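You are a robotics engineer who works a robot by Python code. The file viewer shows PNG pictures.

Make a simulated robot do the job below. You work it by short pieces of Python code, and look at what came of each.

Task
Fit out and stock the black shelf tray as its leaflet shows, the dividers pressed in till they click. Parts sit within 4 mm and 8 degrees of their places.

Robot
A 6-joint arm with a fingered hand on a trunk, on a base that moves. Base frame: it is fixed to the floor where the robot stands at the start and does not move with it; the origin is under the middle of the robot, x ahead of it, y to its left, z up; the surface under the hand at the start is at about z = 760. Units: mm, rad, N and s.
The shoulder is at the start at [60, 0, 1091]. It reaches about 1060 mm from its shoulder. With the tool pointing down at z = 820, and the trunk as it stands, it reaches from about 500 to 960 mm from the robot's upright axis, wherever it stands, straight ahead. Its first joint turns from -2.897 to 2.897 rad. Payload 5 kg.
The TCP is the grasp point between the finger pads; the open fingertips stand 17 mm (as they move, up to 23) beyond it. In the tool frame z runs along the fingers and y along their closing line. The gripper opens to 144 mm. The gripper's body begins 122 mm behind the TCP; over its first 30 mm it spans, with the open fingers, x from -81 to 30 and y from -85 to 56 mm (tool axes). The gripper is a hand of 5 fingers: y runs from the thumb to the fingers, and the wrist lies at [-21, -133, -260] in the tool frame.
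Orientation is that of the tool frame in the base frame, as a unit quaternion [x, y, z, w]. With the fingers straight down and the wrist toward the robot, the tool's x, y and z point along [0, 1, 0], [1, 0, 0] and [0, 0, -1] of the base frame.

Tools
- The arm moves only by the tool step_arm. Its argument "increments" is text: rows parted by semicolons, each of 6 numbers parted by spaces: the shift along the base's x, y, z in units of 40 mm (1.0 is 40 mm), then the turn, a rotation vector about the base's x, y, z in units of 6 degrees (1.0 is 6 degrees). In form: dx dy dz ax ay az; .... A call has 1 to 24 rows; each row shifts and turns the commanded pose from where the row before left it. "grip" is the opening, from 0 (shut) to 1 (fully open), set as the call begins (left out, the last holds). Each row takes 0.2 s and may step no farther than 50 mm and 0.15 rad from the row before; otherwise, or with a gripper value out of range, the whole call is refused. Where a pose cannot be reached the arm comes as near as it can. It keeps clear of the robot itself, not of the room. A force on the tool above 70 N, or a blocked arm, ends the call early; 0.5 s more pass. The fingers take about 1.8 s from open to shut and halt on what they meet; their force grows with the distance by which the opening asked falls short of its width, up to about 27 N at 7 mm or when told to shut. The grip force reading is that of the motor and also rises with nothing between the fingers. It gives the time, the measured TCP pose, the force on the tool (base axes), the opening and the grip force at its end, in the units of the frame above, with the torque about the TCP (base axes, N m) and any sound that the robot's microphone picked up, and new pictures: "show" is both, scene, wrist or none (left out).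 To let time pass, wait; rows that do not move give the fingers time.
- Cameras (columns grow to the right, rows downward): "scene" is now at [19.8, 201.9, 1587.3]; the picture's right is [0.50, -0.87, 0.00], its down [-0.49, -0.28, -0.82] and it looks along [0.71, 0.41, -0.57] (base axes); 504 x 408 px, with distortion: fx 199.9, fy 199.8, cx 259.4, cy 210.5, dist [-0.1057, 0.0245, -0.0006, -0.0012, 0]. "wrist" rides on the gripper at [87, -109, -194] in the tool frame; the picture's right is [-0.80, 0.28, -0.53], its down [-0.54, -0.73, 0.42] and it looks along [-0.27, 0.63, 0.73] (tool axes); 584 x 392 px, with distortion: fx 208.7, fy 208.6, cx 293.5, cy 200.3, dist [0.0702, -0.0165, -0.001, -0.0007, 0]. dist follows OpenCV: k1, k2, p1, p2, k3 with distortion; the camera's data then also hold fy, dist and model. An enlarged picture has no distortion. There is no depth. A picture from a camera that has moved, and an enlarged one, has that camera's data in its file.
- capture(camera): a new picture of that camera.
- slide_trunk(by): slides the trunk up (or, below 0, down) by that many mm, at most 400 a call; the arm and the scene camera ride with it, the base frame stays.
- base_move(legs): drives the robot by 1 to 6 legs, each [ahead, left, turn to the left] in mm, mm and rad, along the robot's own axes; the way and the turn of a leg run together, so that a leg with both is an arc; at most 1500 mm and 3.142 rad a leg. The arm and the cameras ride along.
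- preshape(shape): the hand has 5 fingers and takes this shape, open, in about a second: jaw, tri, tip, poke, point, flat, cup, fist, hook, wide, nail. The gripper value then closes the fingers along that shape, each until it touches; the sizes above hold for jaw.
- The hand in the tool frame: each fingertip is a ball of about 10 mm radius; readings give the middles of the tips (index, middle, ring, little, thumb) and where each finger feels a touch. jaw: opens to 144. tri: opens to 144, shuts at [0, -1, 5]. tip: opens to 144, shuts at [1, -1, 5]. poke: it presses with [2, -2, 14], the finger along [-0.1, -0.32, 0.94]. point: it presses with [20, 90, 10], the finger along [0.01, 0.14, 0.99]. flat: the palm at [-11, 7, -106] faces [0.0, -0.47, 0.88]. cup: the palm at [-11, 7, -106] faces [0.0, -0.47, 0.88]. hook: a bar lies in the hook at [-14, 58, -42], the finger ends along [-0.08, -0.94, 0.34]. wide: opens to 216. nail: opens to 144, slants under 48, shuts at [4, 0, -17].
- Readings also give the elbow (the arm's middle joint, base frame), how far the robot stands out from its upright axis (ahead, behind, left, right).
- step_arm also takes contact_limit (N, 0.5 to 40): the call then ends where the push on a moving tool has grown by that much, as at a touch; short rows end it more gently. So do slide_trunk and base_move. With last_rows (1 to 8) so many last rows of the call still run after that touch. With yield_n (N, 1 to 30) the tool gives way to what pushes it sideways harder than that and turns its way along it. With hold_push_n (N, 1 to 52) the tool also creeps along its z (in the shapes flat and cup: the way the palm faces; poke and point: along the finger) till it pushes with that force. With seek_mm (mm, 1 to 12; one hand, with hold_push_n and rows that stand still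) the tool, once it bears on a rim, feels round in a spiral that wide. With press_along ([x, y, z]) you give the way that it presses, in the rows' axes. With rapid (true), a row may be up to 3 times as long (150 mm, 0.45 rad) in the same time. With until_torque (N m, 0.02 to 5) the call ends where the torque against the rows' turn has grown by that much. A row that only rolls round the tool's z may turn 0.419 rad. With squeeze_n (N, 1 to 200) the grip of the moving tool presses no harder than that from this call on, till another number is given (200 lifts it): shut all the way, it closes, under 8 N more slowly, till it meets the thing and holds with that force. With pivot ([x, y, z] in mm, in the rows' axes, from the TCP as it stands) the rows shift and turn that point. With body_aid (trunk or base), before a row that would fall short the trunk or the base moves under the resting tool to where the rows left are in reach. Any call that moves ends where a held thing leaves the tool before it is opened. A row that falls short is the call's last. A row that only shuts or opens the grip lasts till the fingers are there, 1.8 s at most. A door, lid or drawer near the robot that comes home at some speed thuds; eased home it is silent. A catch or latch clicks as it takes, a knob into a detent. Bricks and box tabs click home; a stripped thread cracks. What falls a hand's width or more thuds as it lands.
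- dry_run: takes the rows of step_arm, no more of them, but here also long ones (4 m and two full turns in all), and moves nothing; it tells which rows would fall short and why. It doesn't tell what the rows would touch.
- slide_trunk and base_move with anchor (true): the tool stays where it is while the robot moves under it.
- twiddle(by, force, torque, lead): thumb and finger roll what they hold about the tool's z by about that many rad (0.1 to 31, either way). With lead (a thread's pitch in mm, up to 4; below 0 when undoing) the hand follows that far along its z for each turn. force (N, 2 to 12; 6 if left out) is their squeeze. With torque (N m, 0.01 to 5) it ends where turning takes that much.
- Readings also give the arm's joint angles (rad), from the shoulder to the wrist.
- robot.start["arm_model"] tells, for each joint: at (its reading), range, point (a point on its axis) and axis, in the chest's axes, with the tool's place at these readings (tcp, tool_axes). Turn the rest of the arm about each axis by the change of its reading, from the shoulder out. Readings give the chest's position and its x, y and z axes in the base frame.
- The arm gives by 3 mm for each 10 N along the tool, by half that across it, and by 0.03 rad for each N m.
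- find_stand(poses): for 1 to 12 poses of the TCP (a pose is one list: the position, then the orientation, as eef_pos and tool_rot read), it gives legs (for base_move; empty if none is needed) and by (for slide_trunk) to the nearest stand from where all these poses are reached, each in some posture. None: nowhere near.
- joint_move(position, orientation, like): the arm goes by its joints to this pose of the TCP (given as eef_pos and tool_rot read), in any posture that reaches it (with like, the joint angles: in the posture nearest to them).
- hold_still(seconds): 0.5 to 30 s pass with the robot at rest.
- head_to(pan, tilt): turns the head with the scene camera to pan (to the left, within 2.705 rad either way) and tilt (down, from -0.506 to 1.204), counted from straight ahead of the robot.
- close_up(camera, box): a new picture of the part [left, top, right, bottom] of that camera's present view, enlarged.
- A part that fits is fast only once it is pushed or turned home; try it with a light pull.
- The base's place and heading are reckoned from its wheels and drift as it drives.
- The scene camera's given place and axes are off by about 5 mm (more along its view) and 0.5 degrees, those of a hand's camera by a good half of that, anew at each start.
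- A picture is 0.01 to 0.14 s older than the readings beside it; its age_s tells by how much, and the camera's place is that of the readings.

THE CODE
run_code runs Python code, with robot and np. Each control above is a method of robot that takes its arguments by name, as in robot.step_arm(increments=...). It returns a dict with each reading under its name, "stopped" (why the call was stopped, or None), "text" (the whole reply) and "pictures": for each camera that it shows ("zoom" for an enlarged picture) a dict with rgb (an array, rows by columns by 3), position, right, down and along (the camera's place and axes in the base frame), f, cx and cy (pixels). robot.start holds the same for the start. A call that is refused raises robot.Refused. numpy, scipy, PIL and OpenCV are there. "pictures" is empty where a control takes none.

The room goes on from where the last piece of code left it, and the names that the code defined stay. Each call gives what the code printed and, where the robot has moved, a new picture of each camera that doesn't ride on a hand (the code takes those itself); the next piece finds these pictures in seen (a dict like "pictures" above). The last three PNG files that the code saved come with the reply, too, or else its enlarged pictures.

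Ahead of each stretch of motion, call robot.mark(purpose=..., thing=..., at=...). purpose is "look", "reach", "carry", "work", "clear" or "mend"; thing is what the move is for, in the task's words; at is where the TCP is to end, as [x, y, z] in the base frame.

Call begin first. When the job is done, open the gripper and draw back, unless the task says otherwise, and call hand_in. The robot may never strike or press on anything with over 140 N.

Request:
begin()

```text
The code runs in /workdir/runs/start0.
time_s: 0.0
eef_pos: [535.0, 61.8, 1066.3]
tool_rot: [0.707, 0.707, 0.0, 0.001]
force: [-0.1, 0.2, 0.0]
ft_torque: [-0.01, 0.0, 0.01]
gripper_width: 143.9
grip_force: 0.0
shape: jaw
fingertips: [[8.0, 80.8, 5.5], [-15.7, 82.1, 6.5], [-39.2, 82.7, 0.2], [-61.4, 80.1, -26.1], [0.1, -82.5, 3.2]]
joint angles: [-0.119, -0.257, 0.0, 2.208, -0.3, 0.639, 0.045]
elbow: [8.0, -5.5, 1442.4]
trunk travel left (down, up): [-500.0, 90.0]
robot x, y, heading: [-0.6, -0.2, 0.0]
stands out: [643.0, 319.0, 319.0, 319.0]
chest position: [0.3, 0.6, 1091.4]
chest axes: [[1.0, 0.0, -0.0004], [0.0, 1.0, -0.0005], [0.0004, 0.0005, 1.0]]
head pan, tilt: [0.52, 0.606]
at 0 s; pictures: scene
```

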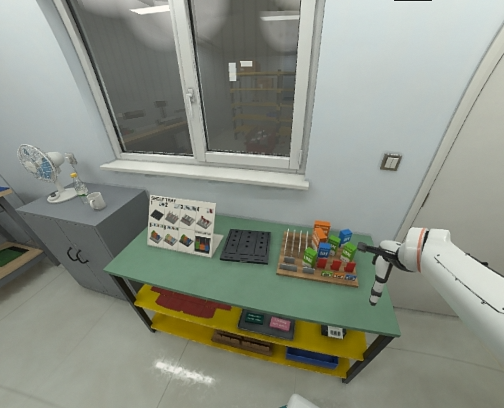

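```python
print(robot.start.keys())
for k,v in robot.start.items():
    if k not in('pictures',): print(k, v)
p=robot.start['pictures']['scene']
print({k:v for k,v in p.items() if k!='rgb'})
r=robot.close_up(camera='scene', box=[140,188,224,262])
r=robot.close_up(camera='scene', box=[205,205,289,275])
r=robot.close_up(camera='scene', box=[272,212,372,292])
print({k:v for k,v in r['pictures']['zoom'].items() if k!='rgb'}, r['pictures']['zoom']['rgb'].shape)
```

```text
dict_keys(['stopped', 'text', 'time_s', 'eef_pos', 'tool_rot', 'force', 'ft_torque', 'gripper_width', 'grip_force', 'shape', 'fingertips', 'joint angles', 'elbow', 'trunk travel left (down, up)', 'robot x, y, heading', 'stands out', 'chest position', 'chest axes', 'head pan, tilt', 'pictures', 'arm_model'])
stopped None
text time_s: 0.0
eef_pos: [535.0, 61.8, 1066.3]
tool_rot: [0.707, 0.707, 0.0, 0.001]
force: [-0.1, 0.2, 0.0]
ft_torque: [-0.01, 0.0, 0.01]
gripper_width: 143.9
grip_force: 0.0
shape: jaw
fingertips: [[8.0, 80.8, 5.5], [-15.7, 82.1, 6.5], [-39.2, 82.7, 0.2], [-61.4, 80.1, -26.1], [0.1, -82.5, 3.2]]
joint angles: [-0.119, -0.257, 0.0, 2.208, -0.3, 0.639, 0.045]
elbow: [8.0, -5.5, 1442.4]
trunk travel left (down, up): [-500.0, 90.0]
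robot x, y, heading: [-0.6, -0.2, 0.0]
stands out: [643.0, 319.0, 319.0, 319.0]
chest position: [0.3, 0.6, 1091.4]
chest axes: [[1.0, 0.0, -0.0004], [0.0, 1.0, -0.0005], [0.0004, 0.0005, 1.0]]
head pan, tilt: [0.52, 0.606]
time_s 0.0
eef_pos [535.0, 61.8, 1066.3]
tool_rot [0.707, 0.707, 0.0, 0.001]
force [-0.1, 0.2, 0.0]
ft_torque [-0.01, 0.0, 0.01]
gripper_width 143.9
grip_force 0.0
shape jaw
fingertips [[8.0, 80.8, 5.5], [-15.7, 82.1, 6.5], [-39.2, 82.7, 0.2], [-61.4, 80.1, -26.1], [0.1, -82.5, 3.2]]
joint angles [-0.119, -0.257, 0.0, 2.208, -0.3, 0.639, 0.045]
elbow [8.0, -5.5, 1442.4]
trunk travel left (down, up) [-500.0, 90.0]
robot x, y, heading [-0.6, -0.2, 0.0]
stands out [643.0, 319.0, 319.0, 319.0]
chest position [0.3, 0.6, 1091.4]
chest axes [[1.0, 0.0, -0.0004], [0.0, 1.0, -0.0005], [0.0004, 0.0005, 1.0]]
head pan, tilt [0.52, 0.606]
arm_model {'at': [-0.11781, -0.25587, 0.0, 2.20767, -0.2995, 0.63966, 0.04573], 'range': [[-2.86234, 2.86234], [-1.46608, 2.05949], [0.0, 0.0], [0.03491, 2.56563], [-2.86234, 2.86234], [-2.86234, 2.86234], [-3.00197, 3.00197]], 'point': [[59.6, -0.5, -171.4], [59.5, -0.6, 0.3], [32.8, -3.8, 102.9], [8.1, -6.8, 352.4], [143.6, 9.2, 339.9], [400.8, 39.7, 236.3], [442.9, 39.8, 180.4]], 'axis': [[0.0004, 0.0005, -1.0], [-0.1176, 0.9931, 0.0005], [0.0, 0.0, 0.0], [-0.1176, 0.9931, 0.0005], [0.922, 0.1093, -0.3714], [0.2696, 0.8653, -0.4226], [0.6022, 0.0005, -0.7984]], 'slides': [False, False, False, False, False, False, False], 'tcp': [534.2, 61.2, -23.8], 'tool_axes': [[0.0001, 1.0, 0.0006], [1.0, -0.0001, 0.0004], [0.0004, 0.0006, -1.0]]}
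{'position': array([  19.8,  201.9, 1587.3]), 'right': array([ 4.968e-01, -8.678e-01,  2.000e-04]), 'down': array([-0.4946, -0.2834, -0.8216]), 'along': array([ 0.7131,  0.4081, -0.5701]), 'f': 199.9, 'cx': 259.4, 'cy': 210.5, 'fy': 199.8, 'dist': array([-0.1057,  0.0245, -0.0006, -0.0012,  0.    ]), 'model': 'radial', 'age_s': 0.04}
{'position': array([  19.8,  201.9, 1587.3]), 'right': array([ 4.968e-01, -8.678e-01,  2.000e-04]), 'down': array([-0.4946, -0.2834, -0.8216]), 'along': array([ 0.7131,  0.4081, -0.5701]), 'f': 948.3, 'cx': -59.9, 'cy': -3.5, 'age_s': 0.04} (408, 504, 3)
at 0 s; pictures: 002_zoom.png, 003_zoom.png, 004_zoom.png
```

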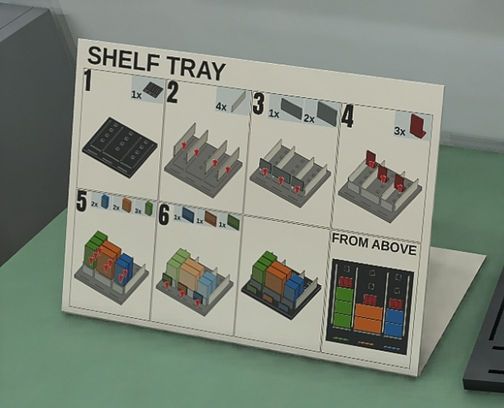

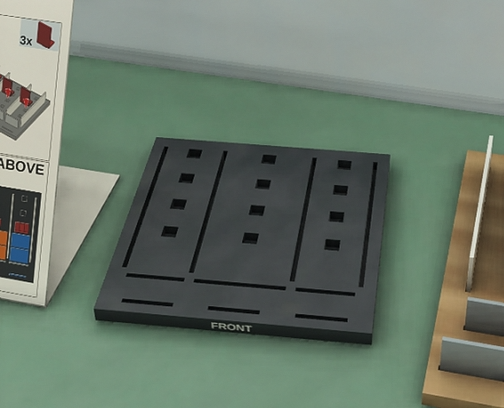

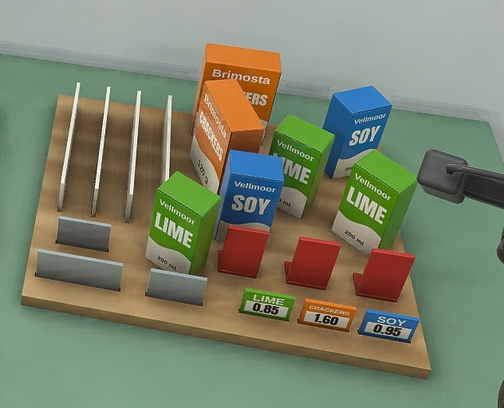

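```python
r=robot.close_up(camera='scene', box=[149,196,187,227])
r=robot.close_up(camera='scene', box=[180,200,218,231])
r=robot.close_up(camera='scene', box=[147,217,185,248])
```

```text
at 0 s; pictures: 005_zoom.png, 006_zoom.png, 007_zoom.png
```

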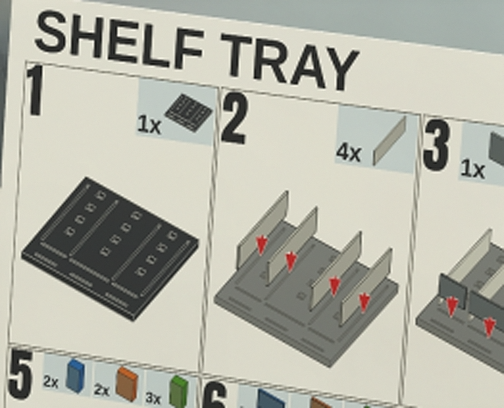

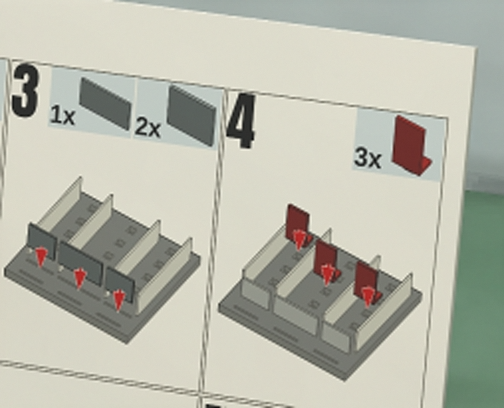

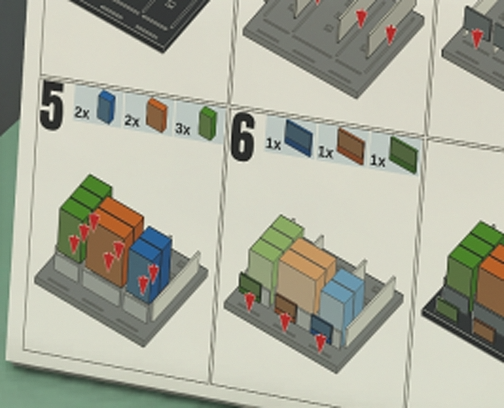

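```python
r=robot.close_up(camera='scene', box=[177,222,215,253])
r=robot.close_up(camera='scene', box=[272,222,326,276])
r=robot.close_up(camera='scene', box=[310,240,366,290])
```

```text
at 0 s; pictures: 008_zoom.png, 009_zoom.png, 010_zoom.png
```

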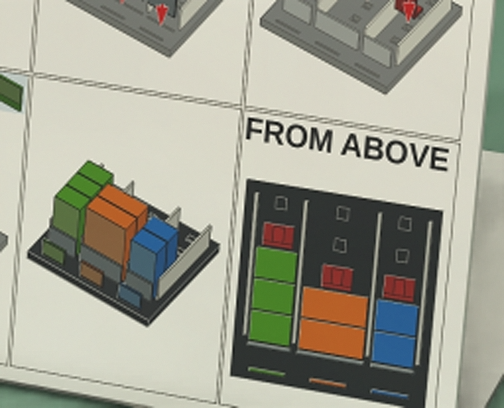

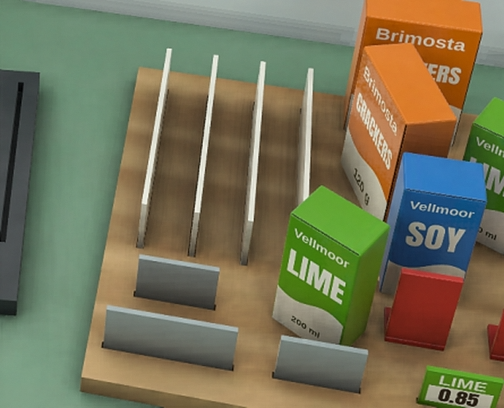

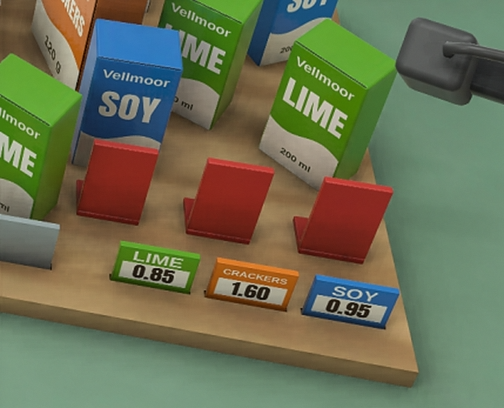

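```python
import cv2, json, pickle
from PIL import Image, ImageDraw
from scipy.spatial.transform import Rotation as Rot
from scipy.optimize import least_squares
np.set_printoptions(precision=2, suppress=True, linewidth=160)
def camR(p):
    R=np.array([p['right'],p['down'],p['along']],float)
    u,s,vt=np.linalg.svd(R); return u@vt
def Kd(p):
    K=np.array([[p['f'],0,p['cx']],[0,p.get('fy',p['f']),p['cy']],[0,0,1.]])
    return K,np.array(p.get('dist',np.zeros(5)),float)
def proj(p,X):
    X=np.atleast_2d(np.array(X,float)); R=camR(p); K,d=Kd(p)
    c=(X-np.array(p['position']))@R.T
    uv,_=cv2.projectPoints(c.reshape(-1,1,3),np.zeros(3),np.zeros(3),K,d)
    return uv.reshape(-1,2)
def ray(p,uv):
    uv=np.atleast_2d(np.array(uv,float)); K,d=Kd(p)
    n=cv2.undistortPointsIter(uv.reshape(-1,1,2),K,d,None,None,(cv2.TERM_CRITERIA_COUNT|cv2.TERM_CRITERIA_EPS,50,1e-9)).reshape(-1,2)
    v=np.c_[n,np.ones(len(n))]@camR(p)
    return v/np.linalg.norm(v,axis=1)[:,None]
def onz(p,uv,z):
    v=ray(p,uv); o=np.array(p['position']); t=(z-o[2])/v[:,2]
    return o+v*t[:,None]
def zoom(box,cam='scene'):
    return robot.close_up(camera=cam,box=list(box))['pictures']['zoom']
S0=robot.start['pictures']['scene']
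print('table',onz(S0,[[105,268],[401,336],[372,236],[150,228]],760))
zt=zoom([205,205,289,275])
print(zt['rgb'].shape)
print('tray bottom',onz(zt,[[95,320],[372,344]],760))
print('tray top',onz(zt,[[94,309],[373,333],[390,154],[157,138]],775))
zb=zoom([272,212,372,292])
print('board bottom',onz(zb,[[22,304],[430,379]],760))
print('board top',onz(zb,[[22,296],[432,369],[58,95]],775))
import os; print(os.listdir('.'))
```

```text
table [[ 170.67 1243.64  760.  ]
 [ 572.04 -135.06  760.  ]
 [1162.91   34.7   760.  ]
 [ 517.76 1321.12  760.  ]]
(408, 504, 3)
tray bottom [[540.4  745.57 760.  ]
 [643.57 508.89 760.  ]]
tray top [[540.77 744.87 775.  ]
 [643.77 508.38 775.  ]
 [870.24 607.03 775.  ]
 [766.9  841.15 775.  ]]
board bottom [[608.88 440.51 760.  ]
 [726.77  60.05 760.  ]]
board top [[607.12 440.48 775.  ]
 [726.39  62.32 775.  ]
 [916.51 537.49 775.  ]]
['now.json', '.link', '.new', '.mark', '.shown', 'printed.txt', 'pics']
at 0 s; pictures: 011_zoom.png, 012_zoom.png
```

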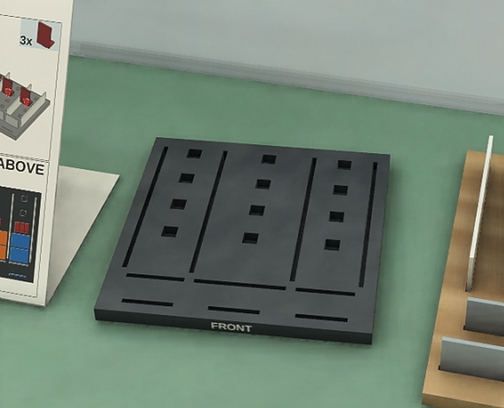

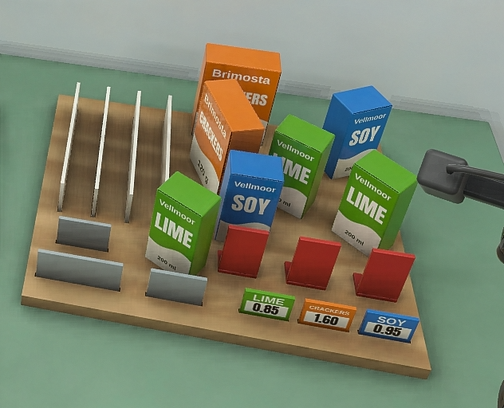

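```python
V0={}
for name,box in dict(tray=[205,205,289,273],bl=[272,215,356,283],br=[290,222,374,290],leaf=[140,190,224,258]).items():
    ps=[zoom(box) for _ in range(3)]
    p=dict(ps[0]); p['rgb']=np.mean([q['rgb'].astype(float) for q in ps],0).round().astype(np.uint8)
    V0[name]=p
def show(p,name,crop=None,s=2,pts=None,lines=None,gamma=1.0,grid=None):
    im=p['rgb'] if isinstance(p,dict) else p
    if gamma!=1: im=(255*(im/255.)**gamma).astype(np.uint8)
    if crop is None: crop=[0,0,im.shape[1],im.shape[0]]
    x0,y0,x1,y1=[int(v) for v in crop]
    x0=max(x0,0);y0=max(y0,0);x1=min(x1,im.shape[1]);y1=min(y1,im.shape[0])
    I=Image.fromarray(im[y0:y1,x0:x1]).resize(((x1-x0)*s,(y1-y0)*s),Image.BICUBIC)
    d=ImageDraw.Draw(I)
    T=lambda q:((q[0]-x0+.5)*s-.5,(q[1]-y0+.5)*s-.5)
    if grid:
        for x in range((x0//grid+1)*grid,x1,grid):
            a=T((x,y0)); d.line([(a[0],0),(a[0],8)],fill=(255,255,0)); d.text((a[0]+2,8),str(x),fill=(255,255,0))
        for y in range((y0//grid+1)*grid,y1,grid):
            a=T((x0,y)); d.line([(0,a[1]),(8,a[1])],fill=(255,255,0)); d.text((10,a[1]-5),str(y),fill=(255,255,0))
    if pts is not None:
        for q in pts:
            a=T(q); d.ellipse([a[0]-2,a[1]-2,a[0]+2,a[1]+2],outline=(255,0,255))
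    if lines is not None:
        for l in lines:
            d.line([T(q) for q in l],fill=(255,0,255),width=1)
    I.save(name+'.png')
show(V0['bl'],'a',grid=50); show(V0['br'],'b',grid=50); show(V0['tray'],'c',grid=50,gamma=.6)
print({k:(v['f'],v['cx'],v['cy']) for k,v in V0.items()})
```

```text
{'tray': (1178.5, 326.5, 32.7), 'bl': (1143.9, -72.3, -25.1), 'br': (1115.7, -171.4, -62.7), 'leaf': (1133.1, 705.2, 123.7)}
at 0 s; pictures: a.png, b.png, c.png
```

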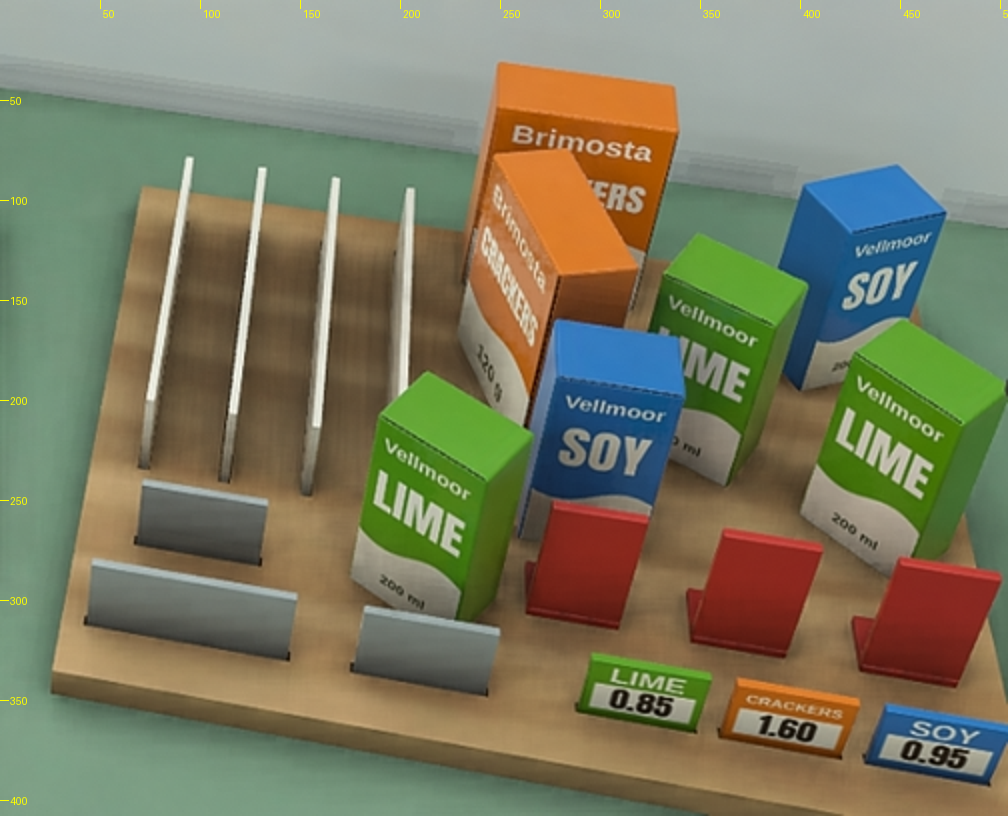

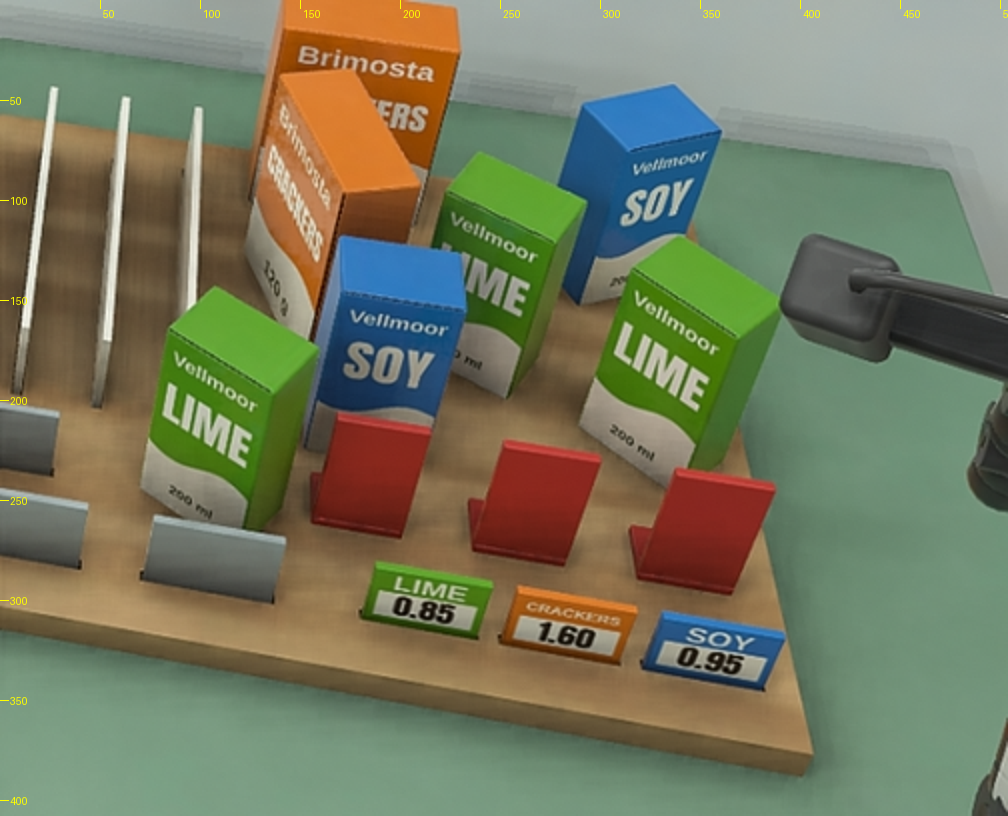

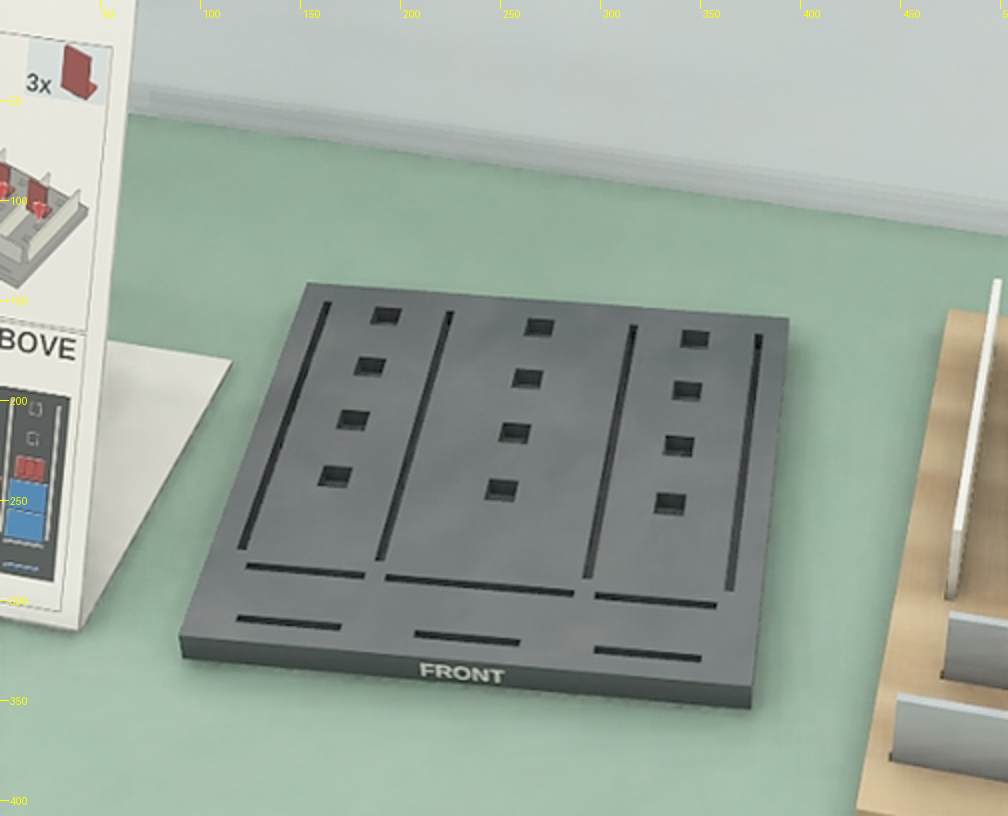

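```python
def vert(p,uvb,uvt,zb):
    B=onz(p,uvb,zb)[0]; v=ray(p,uvt)[0]; o=np.array(p['position'])
    t=np.dot(B[:2]-o[:2],v[:2])/np.dot(v[:2],v[:2]); return B,(o+v*t)
h=lambda *a:np.array(a,float)/2-.25
bl=V0['bl'];br=V0['br'];tr=V0['tray']
print('tray edge',vert(tr,h(751,708),h(751,686),760))
print('board edge',vert(br,h(809,776),h(812,756),760))
ZB=777
print('div1',vert(bl,h(144,467),h(150,401),ZB), onz(bl,h(189,158),820))
print('div3',vert(bl,h(307,494),h(314,427),ZB), onz(bl,h(336,178),820))
print('plateL',vert(bl,h(288,659),h(296,598),ZB),vert(bl,h(87,624),h(92,565),ZB))
print('plateS',vert(bl,h(487,694),h(500,632),ZB),vert(bl,h(354,671),h(364,610),ZB))
print('plateS2',vert(bl,h(260,563),h(267,503),ZB),vert(bl,h(137,543),h(142,484),ZB))
print('red',vert(br,h(565,565),h(600,460),ZB),vert(br,h(474,551),h(503,444),ZB))
print('tag',vert(br,h(620,663),h(637,607),ZB),vert(br,h(503,645),h(517,591),ZB))
print('lime',vert(bl,h(352,578),h(379,417),ZB))
print('soy',vert(bl,h(802,390),h(851,233),ZB))
print('crack',vert(bl,h(459,326),h(495,155),ZB))
for n,pts,z in [('lime1',[(379,417),(481,478),(532,432),(428,372)],862),('soy1',[(553,374),(685,393),(681,337),(555,320)],862),('lime2',[(663,276),(770,322),(808,284),(698,234)],862),('soy2',[(851,233),(945,210),(898,165),(804,185)],862),('cr1',[(495,155),(556,275),(636,267),(572,150)],885),('cr2',[(493,110),(678,130),(674,85),(498,63)],885)]:
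    P=onz(bl,[h(*q) for q in pts],z); e=P[1]-P[0]
    print(n,P.mean(0),np.linalg.norm(np.roll(P,-1,0)-P,axis=1),np.degrees(np.arctan2(e[0],-e[1])))
P=onz(br,[h(*q) for q in [(630,276),(736,333),(781,292),(679,234)]],862);e=P[1]-P[0];print('lime3',P.mean(0),np.linalg.norm(np.roll(P,-1,0)-P,axis=1),np.degrees(np.arctan2(e[0],-e[1])))
print('tray slots',onz(tr,[h(*q) for q in [(242,549),(328,302),(380,560),(450,311),(587,578),(634,325),(730,590),(759,334)]],ZB))
# wall / sill
print('wall foot',onz(tr,[h(130,113),h(1000,236)],760), onz(br,[h(0,38),h(947,170)],760))
z=zoom([90,130,330,260])
```

```text
tray edge (array([643.9 , 509.31, 760.  ]), array([643.75, 509.62, 774.46]))
board edge (array([726.05,  60.52, 760.  ]), array([726.46,  62.62, 771.68]))
div1 (array([731.81, 453.7 , 777.  ]), array([731.68, 454.07, 820.55])) [[901.25 506.63 820.  ]]
div3 (array([754.1 , 381.51, 777.  ]), array([753.68, 383.19, 820.62])) [[924.04 434.72 820.  ]]
plateL (array([662.21, 355.6 , 777.  ]), array([662.01, 356.46, 816.39])) (array([636.13, 438.39, 777.  ]), array([636.1 , 438.47, 815.48]))
plateS (array([687.09, 276.02, 777.  ]), array([686.99, 276.91, 816.81])) (array([670.36, 328.87, 777.  ]), array([670.22, 329.57, 816.38]))
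plateS2 (array([705.3 , 385.39, 777.  ]), array([705.07, 386.23, 816.08])) (array([688.4 , 437.93, 777.  ]), array([688.24, 438.4 , 815.66]))
red (array([769.3 , 170.04, 777.  ]), array([769.35, 171.03, 845.23])) (array([757.04, 206.63, 777.  ]), array([757.02, 208.64, 846.03]))
tag (array([728.94, 139.5 , 777.  ]), array([729.09, 141.26, 812.92])) (array([713.49, 184.39, 777.  ]), array([713.53, 186.06, 811.85]))
lime (array([717.71, 346.71, 777.  ]), array([717.47, 347.87, 878.26]))
soy (array([936.53, 196.04, 777.  ]), array([936.54, 197.25, 878.16]))
crack (array([896.66, 354.53, 777.  ]), array([896.71, 354.24, 888.58]))
lime1 [745.6  321.78 862.  ] [49.94 37.79 51.32 37.75] -13.923031314228576
soy1 [821.6  271.56 862.  ] [55.73 35.38 54.72 35.  ] 17.9573886619962
lime2 [898.04 238.01 862.  ] [49.69 35.67 52.79 38.1 ] -7.590730388353476
soy2 [989.34 192.04 862.  ] [53.37 34.72 53.31 36.16] 47.668950657178776
cr1 [878.3  315.64 885.  ] [83.76 37.6  82.21 37.88] -54.63175421180686
cr2 [967.22 329.73 885.  ] [87.35 36.2  85.15 39.28] 19.63804460065334
lime3 [881.93 150.11 862.  ] [48.86 39.11 48.92 42.23] -15.87634400338443
tray slots [[595.8  752.18 777.  ]
 [758.72 822.37 777.  ]
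 [622.07 692.44 777.  ]
 [784.65 762.54 777.  ]
 [660.18 603.5  777.  ]
 [823.   673.22 777.  ]
 [686.37 543.04 777.  ]
 [849.09 613.47 777.  ]]
wall foot [[ 856.01 1041.4   760.  ]
 [1006.3   543.77  760.  ]] [[1008.85  535.8   760.  ]
 [1159.56   42.42  760.  ]]
at 0 s; pictures: 025_zoom.png
```

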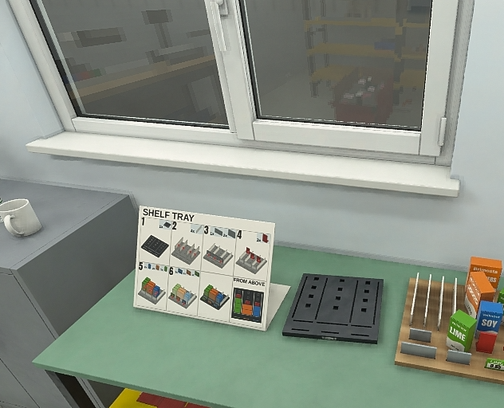

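```python
z=zoom([340,215,460,312]); show(z,'a',s=2)
w=robot.capture(camera='wrist')['pictures']['wrist']; W0=w; show(w,'b',s=2)
print({k:v for k,v in w.items() if k!='rgb'})
```

```text
{'position': array([ 427.2,  149.1, 1260.7]), 'right': array([ 0.28, -0.8 ,  0.54]), 'down': array([-0.73, -0.54, -0.42]), 'along': array([ 0.63, -0.27, -0.73]), 'f': 208.7, 'cx': 293.5, 'cy': 200.3, 'fy': 208.6, 'dist': array([ 0.07, -0.02, -0.  , -0.  ,  0.  ]), 'model': 'radial', 'age_s': 0.034}
at 0 s; pictures: a.png, b.png
```

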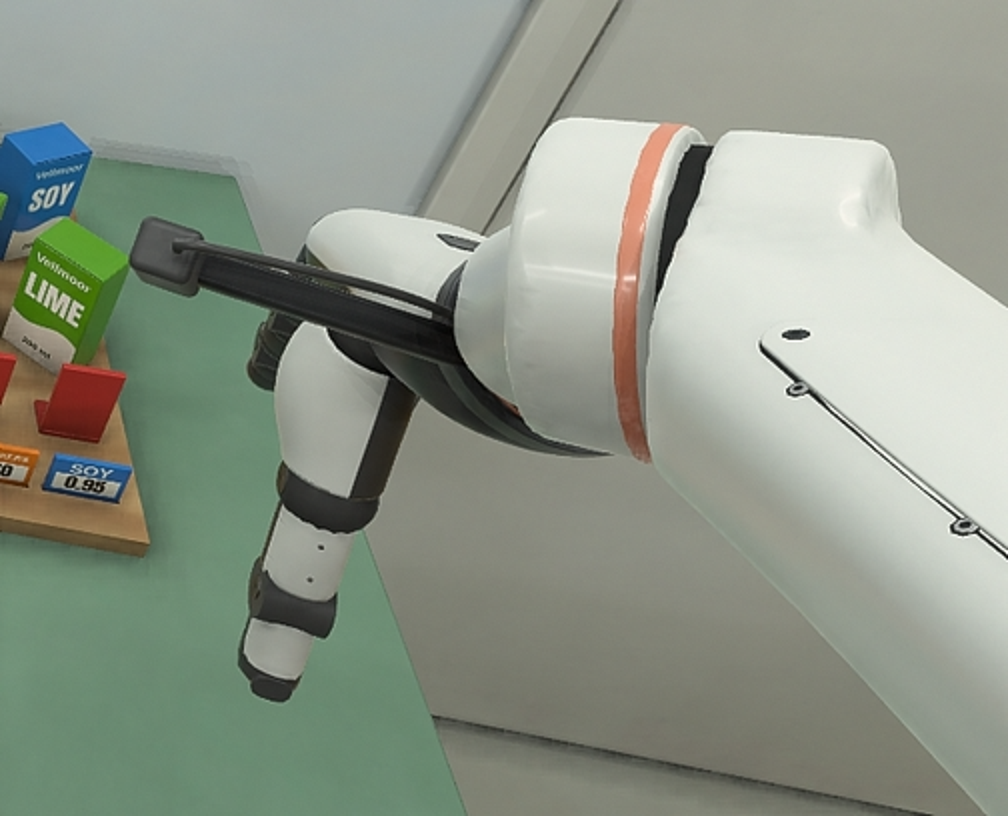

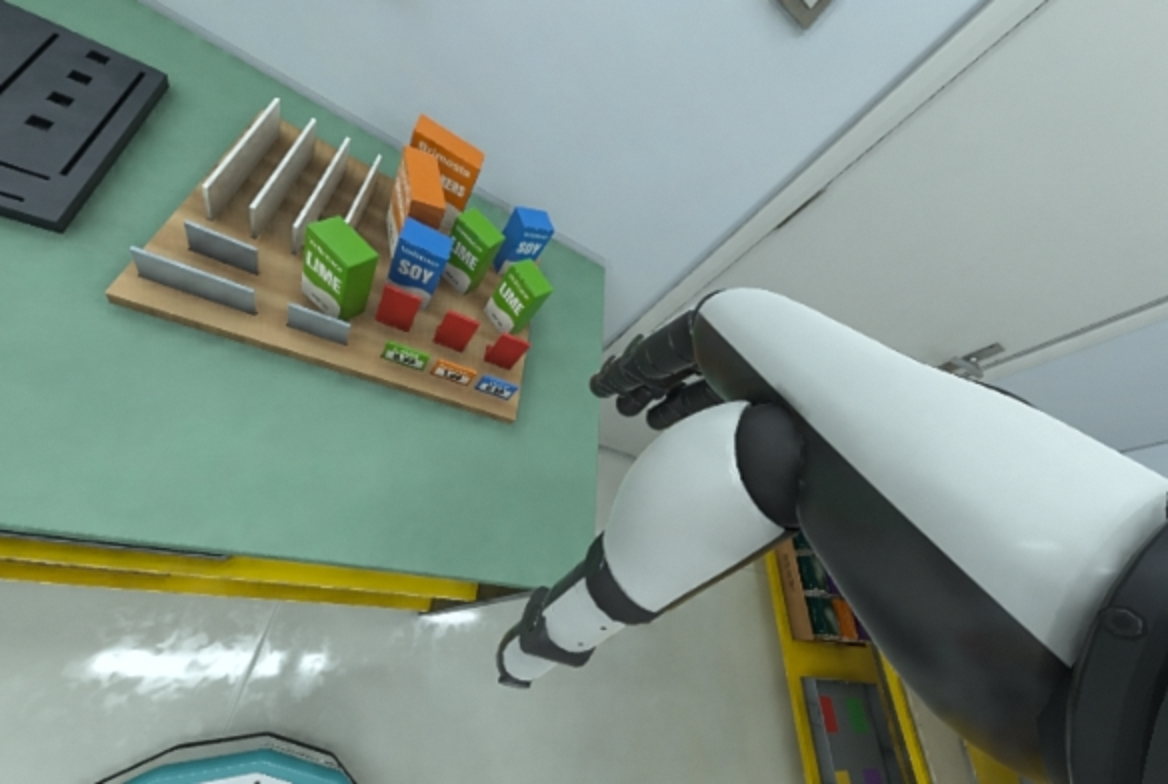

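```python
def tri(obs):
    A=np.zeros((3,3));b=np.zeros(3)
    for p,uv in obs:
        v=ray(p,uv)[0];M=np.eye(3)-np.outer(v,v);A+=M;b+=M@np.array(p['position'])
    X=np.linalg.solve(A,b)
    return X,[np.round(np.linalg.norm(np.cross(X-np.array(p['position']),ray(p,uv)[0])),1) for p,uv in obs]
st=robot.start
R0=Rot.from_quat(st['tool_rot']).as_matrix(); P0=np.array(st['eef_pos'])
for n,a,b in [('thumb tip',(270,690),(513,678)),('screw1',(320,547),(597,612)),('screw2',(310,580),(576,628)),('base',(355,345),(770,465)),('idx tip',(262,372),(603,384)),('knuckle',(312,240),(703,305))]:
    X,e=tri([(z,h(*a)),(w,h(*b))]); print(n,R0.T@(X-P0),e)
# project the tool plane x=0..10 for outline
def ontoolx(p,uv,x,R=R0,P=P0):
    o=R.T@(np.array(p['position'])-P); v=ray(p,uv)@R; t=(x-o[0])/v[:,0]; return o+v*t[:,None]
print(ontoolx(w,[h(*q) for q in [(500,680),(530,590),(600,535),(640,460),(740,402),(530,685),(590,660),(655,615),(795,530)]],5))
print(ontoolx(w,[h(*q) for q in [(592,380),(640,335),(700,300),(750,290),(900,360),(1160,485)]],15))
am=st['arm_model']
AX=np.array(am['axis']);PT=np.array(am['point']);AT=np.array(am['at']);RG=np.array(am['range'])
TA=np.array(am['tool_axes']).T; TC=np.array(am['tcp'])
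J=[0,1,3,4,5,6]
def fk(q):
    R=np.eye(3);t=np.zeros(3)
    for i in J:
        a=AX[i]/np.linalg.norm(AX[i]); Ri=Rot.from_rotvec(a*(q[i]-AT[i])).as_matrix()
        t=t+R@(PT[i]-Ri@PT[i]); R=R@Ri
    return R@TC+t,R@TA
def ik(P,R,q0):
    def f(x):
        q=np.zeros(7);q[J]=x;p,r=fk(q)
        return np.r_[(p-P)/300,Rot.from_matrix(r@R.T).as_rotvec()]
    x0=np.clip(np.array(q0)[J],RG[J,0]+1e-4,RG[J,1]-1e-4)
    s=least_squares(f,x0,bounds=(RG[J,0],RG[J,1]))
    q=np.zeros(7);q[J]=s.x
    return q,np.linalg.norm(s.fun)*300
def Rtool(psi,ty=0,tx=0):
    # psi: heading of tool y (deg); ty,tx: turns about the tool's own y and x (deg)
    a=np.radians(psi); y=np.array([np.cos(a),np.sin(a),0]); zz=np.array([0,0,-1.]); x=np.cross(y,zz)
    return np.c_[x,y,zz]@Rot.from_euler('y',ty,degrees=True).as_matrix()@Rot.from_euler('x',tx,degrees=True).as_matrix()
print(Rtool(90,-20)[:,2])
WB=[zoom(b,'wrist') for b in ([40,30,200,160],[130,50,290,215],[0,0,110,120])]
show(WB[0],'a');show(WB[1],'b')
```

```text
thumb tip [ -5.41 -87.18  23.71] [np.float64(2.8), np.float64(2.8)]
screw1 [ -1.57 -64.46 -40.52] [np.float64(3.1), np.float64(3.1)]
screw2 [ -3.   -68.97 -25.56] [np.float64(2.9), np.float64(2.9)]
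base [  19.1   -48.61 -134.31] [np.float64(6.0), np.float64(6.0)]
idx tip [ 9.28 85.22 15.06] [np.float64(6.5), np.float64(6.5)]
knuckle [  35.34    9.88 -125.13] [np.float64(3.6), np.float64(3.6)]
[[   5.    -90.6     5.12]
 [   5.    -54.01    8.35]
 [   5.    -36.45  -44.1 ]
 [   5.     -4.19  -60.48]
 [   5.     -0.42 -115.  ]
 [   5.    -90.85  -23.81]
 [   5.    -82.17  -60.25]
 [   5.    -70.12  -88.9 ]
 [   5.    -53.07 -134.55]]
[[  15.     85.46   10.24]
 [  15.     91.17  -41.07]
 [  15.     72.98  -93.81]
 [  15.     47.35 -124.75]
 [  15.    -25.69 -166.89]
 [  15.    -63.34 -188.04]]
[ 0.34 -0.   -0.94]
at 0 s; pictures: a.png, b.png
```

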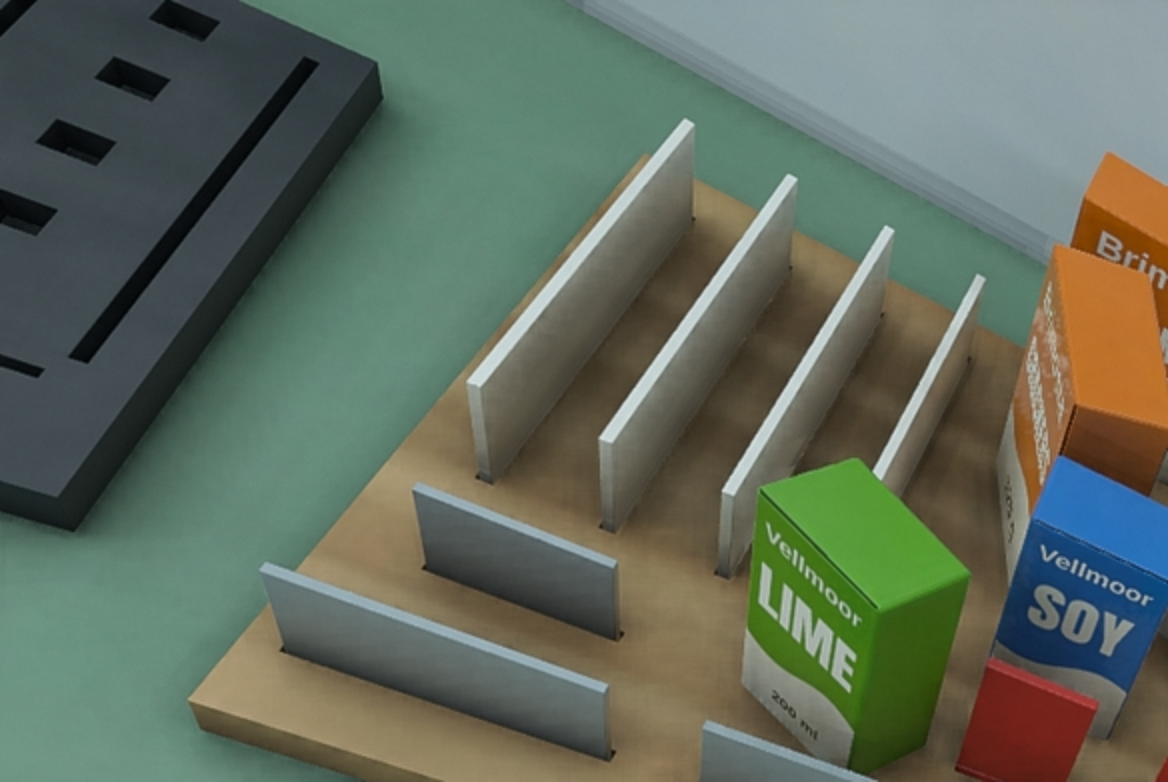

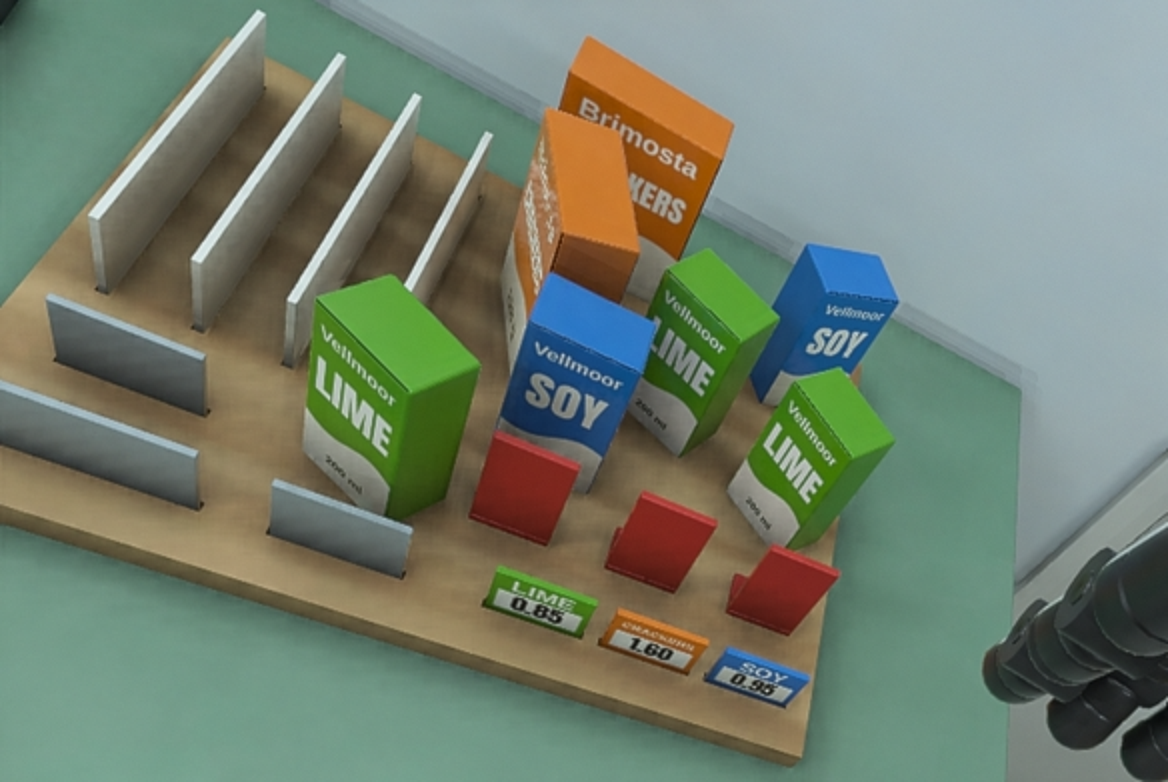

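```python
nv=np.array([np.cos(np.radians(17)),np.sin(np.radians(17)),0]); uv_=np.array([-nv[1],nv[0],0])
E=onz(W0,[h(0,527),h(300,560),h(530,586)],760); print(E@nv,E@uv_)
E=onz(S0,[[105,268],[250,303],[401,336]],760); print(E@nv,E@uv_)
# common points of both cameras
pairs=[((150,401),(474,385)),((189,158),(686,122)),((314,427),(727,493)),((336,178),(887,228)),((92,562),(263,566)),((53,672),(189,698)),((379,417),(760,489)),((481,478),(878,611)),((532,432),(969,574)),((572,150),(1143,271)),((495,155),(1056,248))]
for a,b in pairs: print(tri([(bl,h(*a)),(WB[0],h(*b))]))
def test(n0,u0,poses):
    B=n0*nv+u0*uv_; Rb=Rot.from_euler('z',17,degrees=True).as_matrix()
    for name,P,psi,ty in poses:
        q,e=ik(Rb.T@(np.array(P)-B)-[0,0,1091],Rb.T@Rtool(psi,ty),AT); print(f'{name:8s}',q[J],round(e,1))
poses=[('d1',(816,480,810),107,-10),('d4',(850,372,810),107,-10),('d1p',(677,787,810),113,-10),('d4p',(768,578,810),113,-10),('pl',(649,397,806),17,0),('plp',(597,717,806),23,0),('red3',(785,117,835),17,0),('tag3',(740,100,805),17,0),('soy2',(989,192,865),-42,10),('cr2',(967,330,875),19,0),('cr1',(878,316,875),35,0),('lime2',(898,238,865),82,-10),('lime3',(882,150,865),74,-10)]
test(148,180,poses)
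```

```text
[525.55 524.59 523.99] [ 204.34   21.03 -214.89]
[526.82 532.4  507.55] [1139.4   332.58 -296.41]
(array([763.77, 466.12, 794.61]), [np.float64(6.3), np.float64(6.3)])
(array([931.47, 515.71, 803.3 ]), [np.float64(7.3), np.float64(7.3)])
(array([792.53, 394.03, 787.89]), [np.float64(5.9), np.float64(5.9)])
(array([954.62, 441.44, 803.31]), [np.float64(7.1), np.float64(7.1)])
(array([665.46, 451.32, 788.08]), [np.float64(5.4), np.float64(5.4)])
(array([633.01, 453.21, 747.3 ]), [np.float64(5.6), np.float64(5.6)])
(array([753.06, 356.62, 849.93]), [np.float64(5.9), np.float64(5.9)])
(array([747.88, 308.07, 839.59]), [np.float64(3.9), np.float64(3.9)])
(array([782.1 , 296.11, 843.62]), [np.float64(4.5), np.float64(4.5)])
(array([917.6 , 321.58, 897.55]), [np.float64(6.6), np.float64(6.6)])
(array([921.74, 357.07, 877.03]), [np.float64(6.6), np.float64(6.6)])
d1       [ 0.13  1.02  1.08 -2.02 -1.3   1.37] 0.0
d4       [ 0.29  1.11  0.92 -2.   -1.49  1.38] 0.0
d1p      [-0.35  1.04  1.04 -2.08 -1.04  1.58] 0.0
d4p      [-0.02  0.99  1.14 -2.02 -1.25  1.36] 0.0
pl       [ 0.03  0.37  2.27 -0.07 -0.17  0.13] 0.0
plp      [-0.59  0.63  1.82 -1.3   0.35  1.5 ] 0.0
red3     [ 0.62  0.6   1.77  0.91  0.49 -1.64] 0.0
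tag3     [ 0.68  0.58  1.9  -1.76 -0.47  1.45] 0.0
soy2     [ 0.3   0.97  1.05 -0.74  0.69  1.  ] 0.0
cr2      [ 0.25  0.95  1.03  0.16  0.64 -0.67] 0.0
cr1      [ 0.31  0.75  1.4   0.54  0.66 -1.32] 0.0
lime2    [ 0.47  1.03  0.91 -2.03 -1.37  1.58] 0.0
lime3    [ 0.59  0.98  1.01 -2.04 -1.32  1.54] 0.0
at 0 s; pictures: none, as the robot has not moved
```

```python
def ikpath(P,R,q0=None,n=8):
    q=AT.copy() if q0 is None else q0.copy(); p0,r0=fk(q); rv=Rot.from_matrix(R@r0.T).as_rotvec()
    for t in np.linspace(0,1,n+1)[1:]:
        q,e=ik(p0+(P-p0)*t,Rot.from_rotvec(rv*t).as_matrix()@r0,q)
    return q,e
def test(n0,u0,dz,poses):
    B=n0*nv+u0*uv_; Rb=Rot.from_euler('z',17,degrees=True).as_matrix()
    for name,P,psi,ty in poses:
        q,e=ikpath(Rb.T@(np.array(P)-B)-[0,0,1091+dz],Rb.T@Rtool(psi,ty)); print(f'{name:8s}',q[J],round(e,1))
for dz in(-120,-180):
    print(dz);test(150,180,dz,poses+[('d4up',(850,372,930),107,-10),('cr2up',(967,330,990),19,0)])
```

```text
-120
d1       [ 0.13  0.86  1.06  0.28  1.48 -2.43] 0.0
d4       [ 0.29  0.96  0.88  0.17  1.67 -2.58] 0.0
d1p      [-0.35  0.89  1.01  0.37  1.21 -2.02] 0.0
d4p      [-0.02  0.83  1.11  0.31  1.42 -2.39] 0.0
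pl       [ 0.03  0.09  2.24  0.05  0.19 -0.17] 0.0
plp      [-0.59  0.42  1.79 -0.85  0.51  0.93] 0.0
red3     [ 0.62  0.41  1.72  0.53  0.67 -1.31] 0.0
tag3     [ 0.68  0.36  1.88  0.68  0.62 -1.5 ] 0.0
soy2     [ 0.3   0.84  0.97 -0.68  0.91  0.78] 0.0
cr2      [ 0.25  0.85  0.92  0.01  0.89 -0.64] 0.0
cr1      [ 0.31  0.61  1.31  0.31  0.87 -1.17] 0.0
lime2    [ 0.47  0.93  0.8   0.21  1.58 -2.27] 0.0
lime3    [ 0.59  0.87  0.91  0.24  1.52 -2.26] 0.0
d4up     [ 0.29  0.93  0.63  0.02  1.97 -2.55] 0.0
cr2up    [ 0.25  0.88  0.59 -0.15  1.25 -0.67] 0.0
-180
d1       [ 0.13  0.82  0.98  0.21  1.59 -2.4 ] 0.0
d4       [ 0.29  0.93  0.79  0.1   1.8  -2.56] 0.0
d1p      [-0.35  0.85  0.93  0.29  1.32 -1.98] 0.0
d4p      [-0.02  0.78  1.04  0.24  1.53 -2.35] 0.0
pl       [ 0.03 -0.02  2.19 -0.04  0.38 -0.16] 0.0
plp      [-0.59  0.34  1.74 -0.74  0.64  0.74] 0.0
red3     [ 0.62  0.34  1.66  0.39  0.79 -1.21] 0.0
tag3     [ 0.68  0.28  1.82  0.51  0.73 -1.37] 0.0
soy2     [ 0.3   0.82  0.86 -0.68  1.05  0.67] 0.0
cr2      [ 0.25  0.84  0.79 -0.07  1.05 -0.65] 0.0
cr1      [ 0.31  0.57  1.22  0.22  1.01 -1.12] 0.0
lime2    [ 0.47  0.93  0.65  0.12  1.74 -2.24] 0.0
lime3    [ 0.59  0.85  0.79  0.16  1.66 -2.23] 0.0
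d4up     [ 0.29  1.09  0.21 -0.15  2.3  -2.57] 1.5
cr2up    [ 0.25  1.01  0.21 -0.27  1.53 -0.72] 7.4
at 0 s; pictures: none, as the robot has not moved
```

```python
B=152*nv+180*uv_; th=np.radians(17)
Vm=np.array([[np.sin(th)/th,-(1-np.cos(th))/th],[(1-np.cos(th))/th,np.sin(th)/th]])
leg=np.linalg.solve(Vm,B[:2]); print(B,leg)
tcp_end=B+Rot.from_euler('z',th).apply(P0)
robot.mark(purpose='reach',thing='dividers on the parts board',at=[float(v) for v in tcp_end])
r=robot.base_move(legs=[[float(leg[0]),float(leg[1]),float(th)]]); print(r['text'])
robot.mark(purpose='look',thing='shelf tray and parts',at=[float(v) for v in r['eef_pos']])
r=robot.head_to(pan=-0.15,tilt=0.85); print(r['text'])
S1=r['pictures']['scene'];print({k:v for k,v in S1.items() if k!='rgb'})
```

```text
[ 92.73 216.58   0.  ] [124.18 201.23]
time_s: 1.8
eef_pos: [584.6, 427.2, 1067.4]
tool_rot: [0.598, 0.802, -0.002, 0.0]
force: [-0.1, -0.7, 0.6]
ft_torque: [0.04, 0.0, 0.04]
gripper_width: 143.9
grip_force: 0.1
shape: jaw
fingertips: [[8.0, 80.8, 5.5], [-15.7, 82.1, 6.5], [-39.2, 82.7, 0.2], [-61.4, 80.1, -26.1], [0.1, -82.5, 3.2]]
joint angles: [-0.117, -0.255, 0.0, 2.206, -0.302, 0.642, 0.045]
elbow: [101.2, 211.4, 1444.3]
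trunk travel left (down, up): [-500.0, 90.0]
robot x, y, heading: [91.6, 215.2, 0.291]
stands out: [643.0, 319.0, 319.0, 319.0]
chest position: [89.9, 215.9, 1091.8]
chest axes: [[0.9583, 0.2859, -0.0001], [-0.2859, 0.9583, -0.0001], [0.0, 0.0001, 1.0]]
head pan, tilt: [0.52, 0.606]
time_s: 3.3
eef_pos: [585.7, 428.1, 1065.7]
tool_rot: [0.598, 0.802, 0.0, 0.0]
force: [-0.5, 0.4, -0.4]
ft_torque: [-0.01, 0.0, 0.0]
gripper_width: 143.9
grip_force: 0.1
shape: jaw
fingertips: [[8.0, 80.8, 5.5], [-15.7, 82.1, 6.5], [-39.2, 82.7, 0.2], [-61.4, 80.1, -26.1], [0.1, -82.5, 3.2]]
joint angles: [-0.115, -0.257, 0.0, 2.206, -0.298, 0.642, 0.042]
elbow: [101.2, 211.4, 1444.3]
trunk travel left (down, up): [-500.0, 90.0]
robot x, y, heading: [91.7, 215.3, 0.291]
stands out: [643.0, 319.0, 319.0, 319.0]
chest position: [90.4, 215.8, 1090.9]
chest axes: [[0.9584, 0.2855, -0.0004], [-0.2855, 0.9584, -0.0005], [0.0003, 0.0006, 1.0]]
head pan, tilt: [-0.15, 0.85]
{'position': array([  68.7,  360.1, 1566.2]), 'right': array([ 0.14, -0.99,  0.  ]), 'down': array([-0.74, -0.11, -0.66]), 'along': array([ 0.65,  0.09, -0.75]), 'f': 199.9, 'cx': 259.4, 'cy': 210.5, 'fy': 199.8, 'dist': array([-0.11,  0.02, -0.  , -0.  ,  0.  ]), 'model': 'radial', 'age_s': 0.037}
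at 3 s; pictures: scene
```

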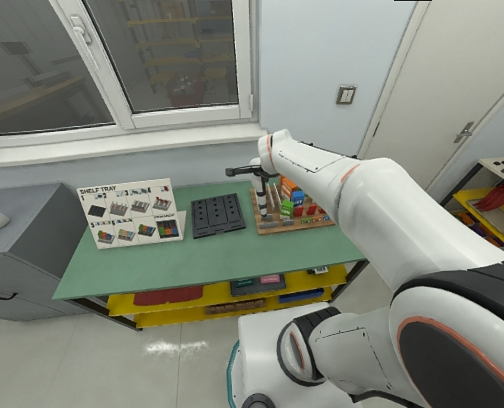

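```python
def zavg(box,cam='scene',n=3):
    ps=[zoom(box,cam) for _ in range(n)]
    p=dict(ps[0]); p['rgb']=np.mean([q['rgb'].astype(float) for q in ps],0).round().astype(np.uint8); return p
cur=r
V1={'tray':zavg([178,182,262,250]),'board':zavg([248,170,336,241])}
W1=robot.capture(camera='wrist')['pictures']['wrist']
show(V1['tray'],'a',gamma=.6);show(V1['board'],'b');show(W1,'c')
print({k:v for k,v in W1.items() if k!='rgb'})
np.set_printoptions(precision=4);print(W1['right'],W1['position'],cur['tool_rot']);np.set_printoptions(precision=2)
```

```text
{'position': array([ 456.7,  480.5, 1261.4]), 'right': array([ 0.5 , -0.68,  0.53]), 'down': array([-0.54, -0.73, -0.42]), 'along': array([ 0.68, -0.08, -0.73]), 'f': 208.7, 'cx': 293.5, 'cy': 200.3, 'fy': 208.6, 'dist': array([ 0.07, -0.02, -0.  , -0.  ,  0.  ]), 'model': 'radial', 'age_s': 0.031}
[ 0.4995 -0.682   0.5343] [ 456.7  480.5 1261.4] [0.598, 0.802, 0.0, 0.0]
at 3 s; pictures: a.png, b.png, c.png
```

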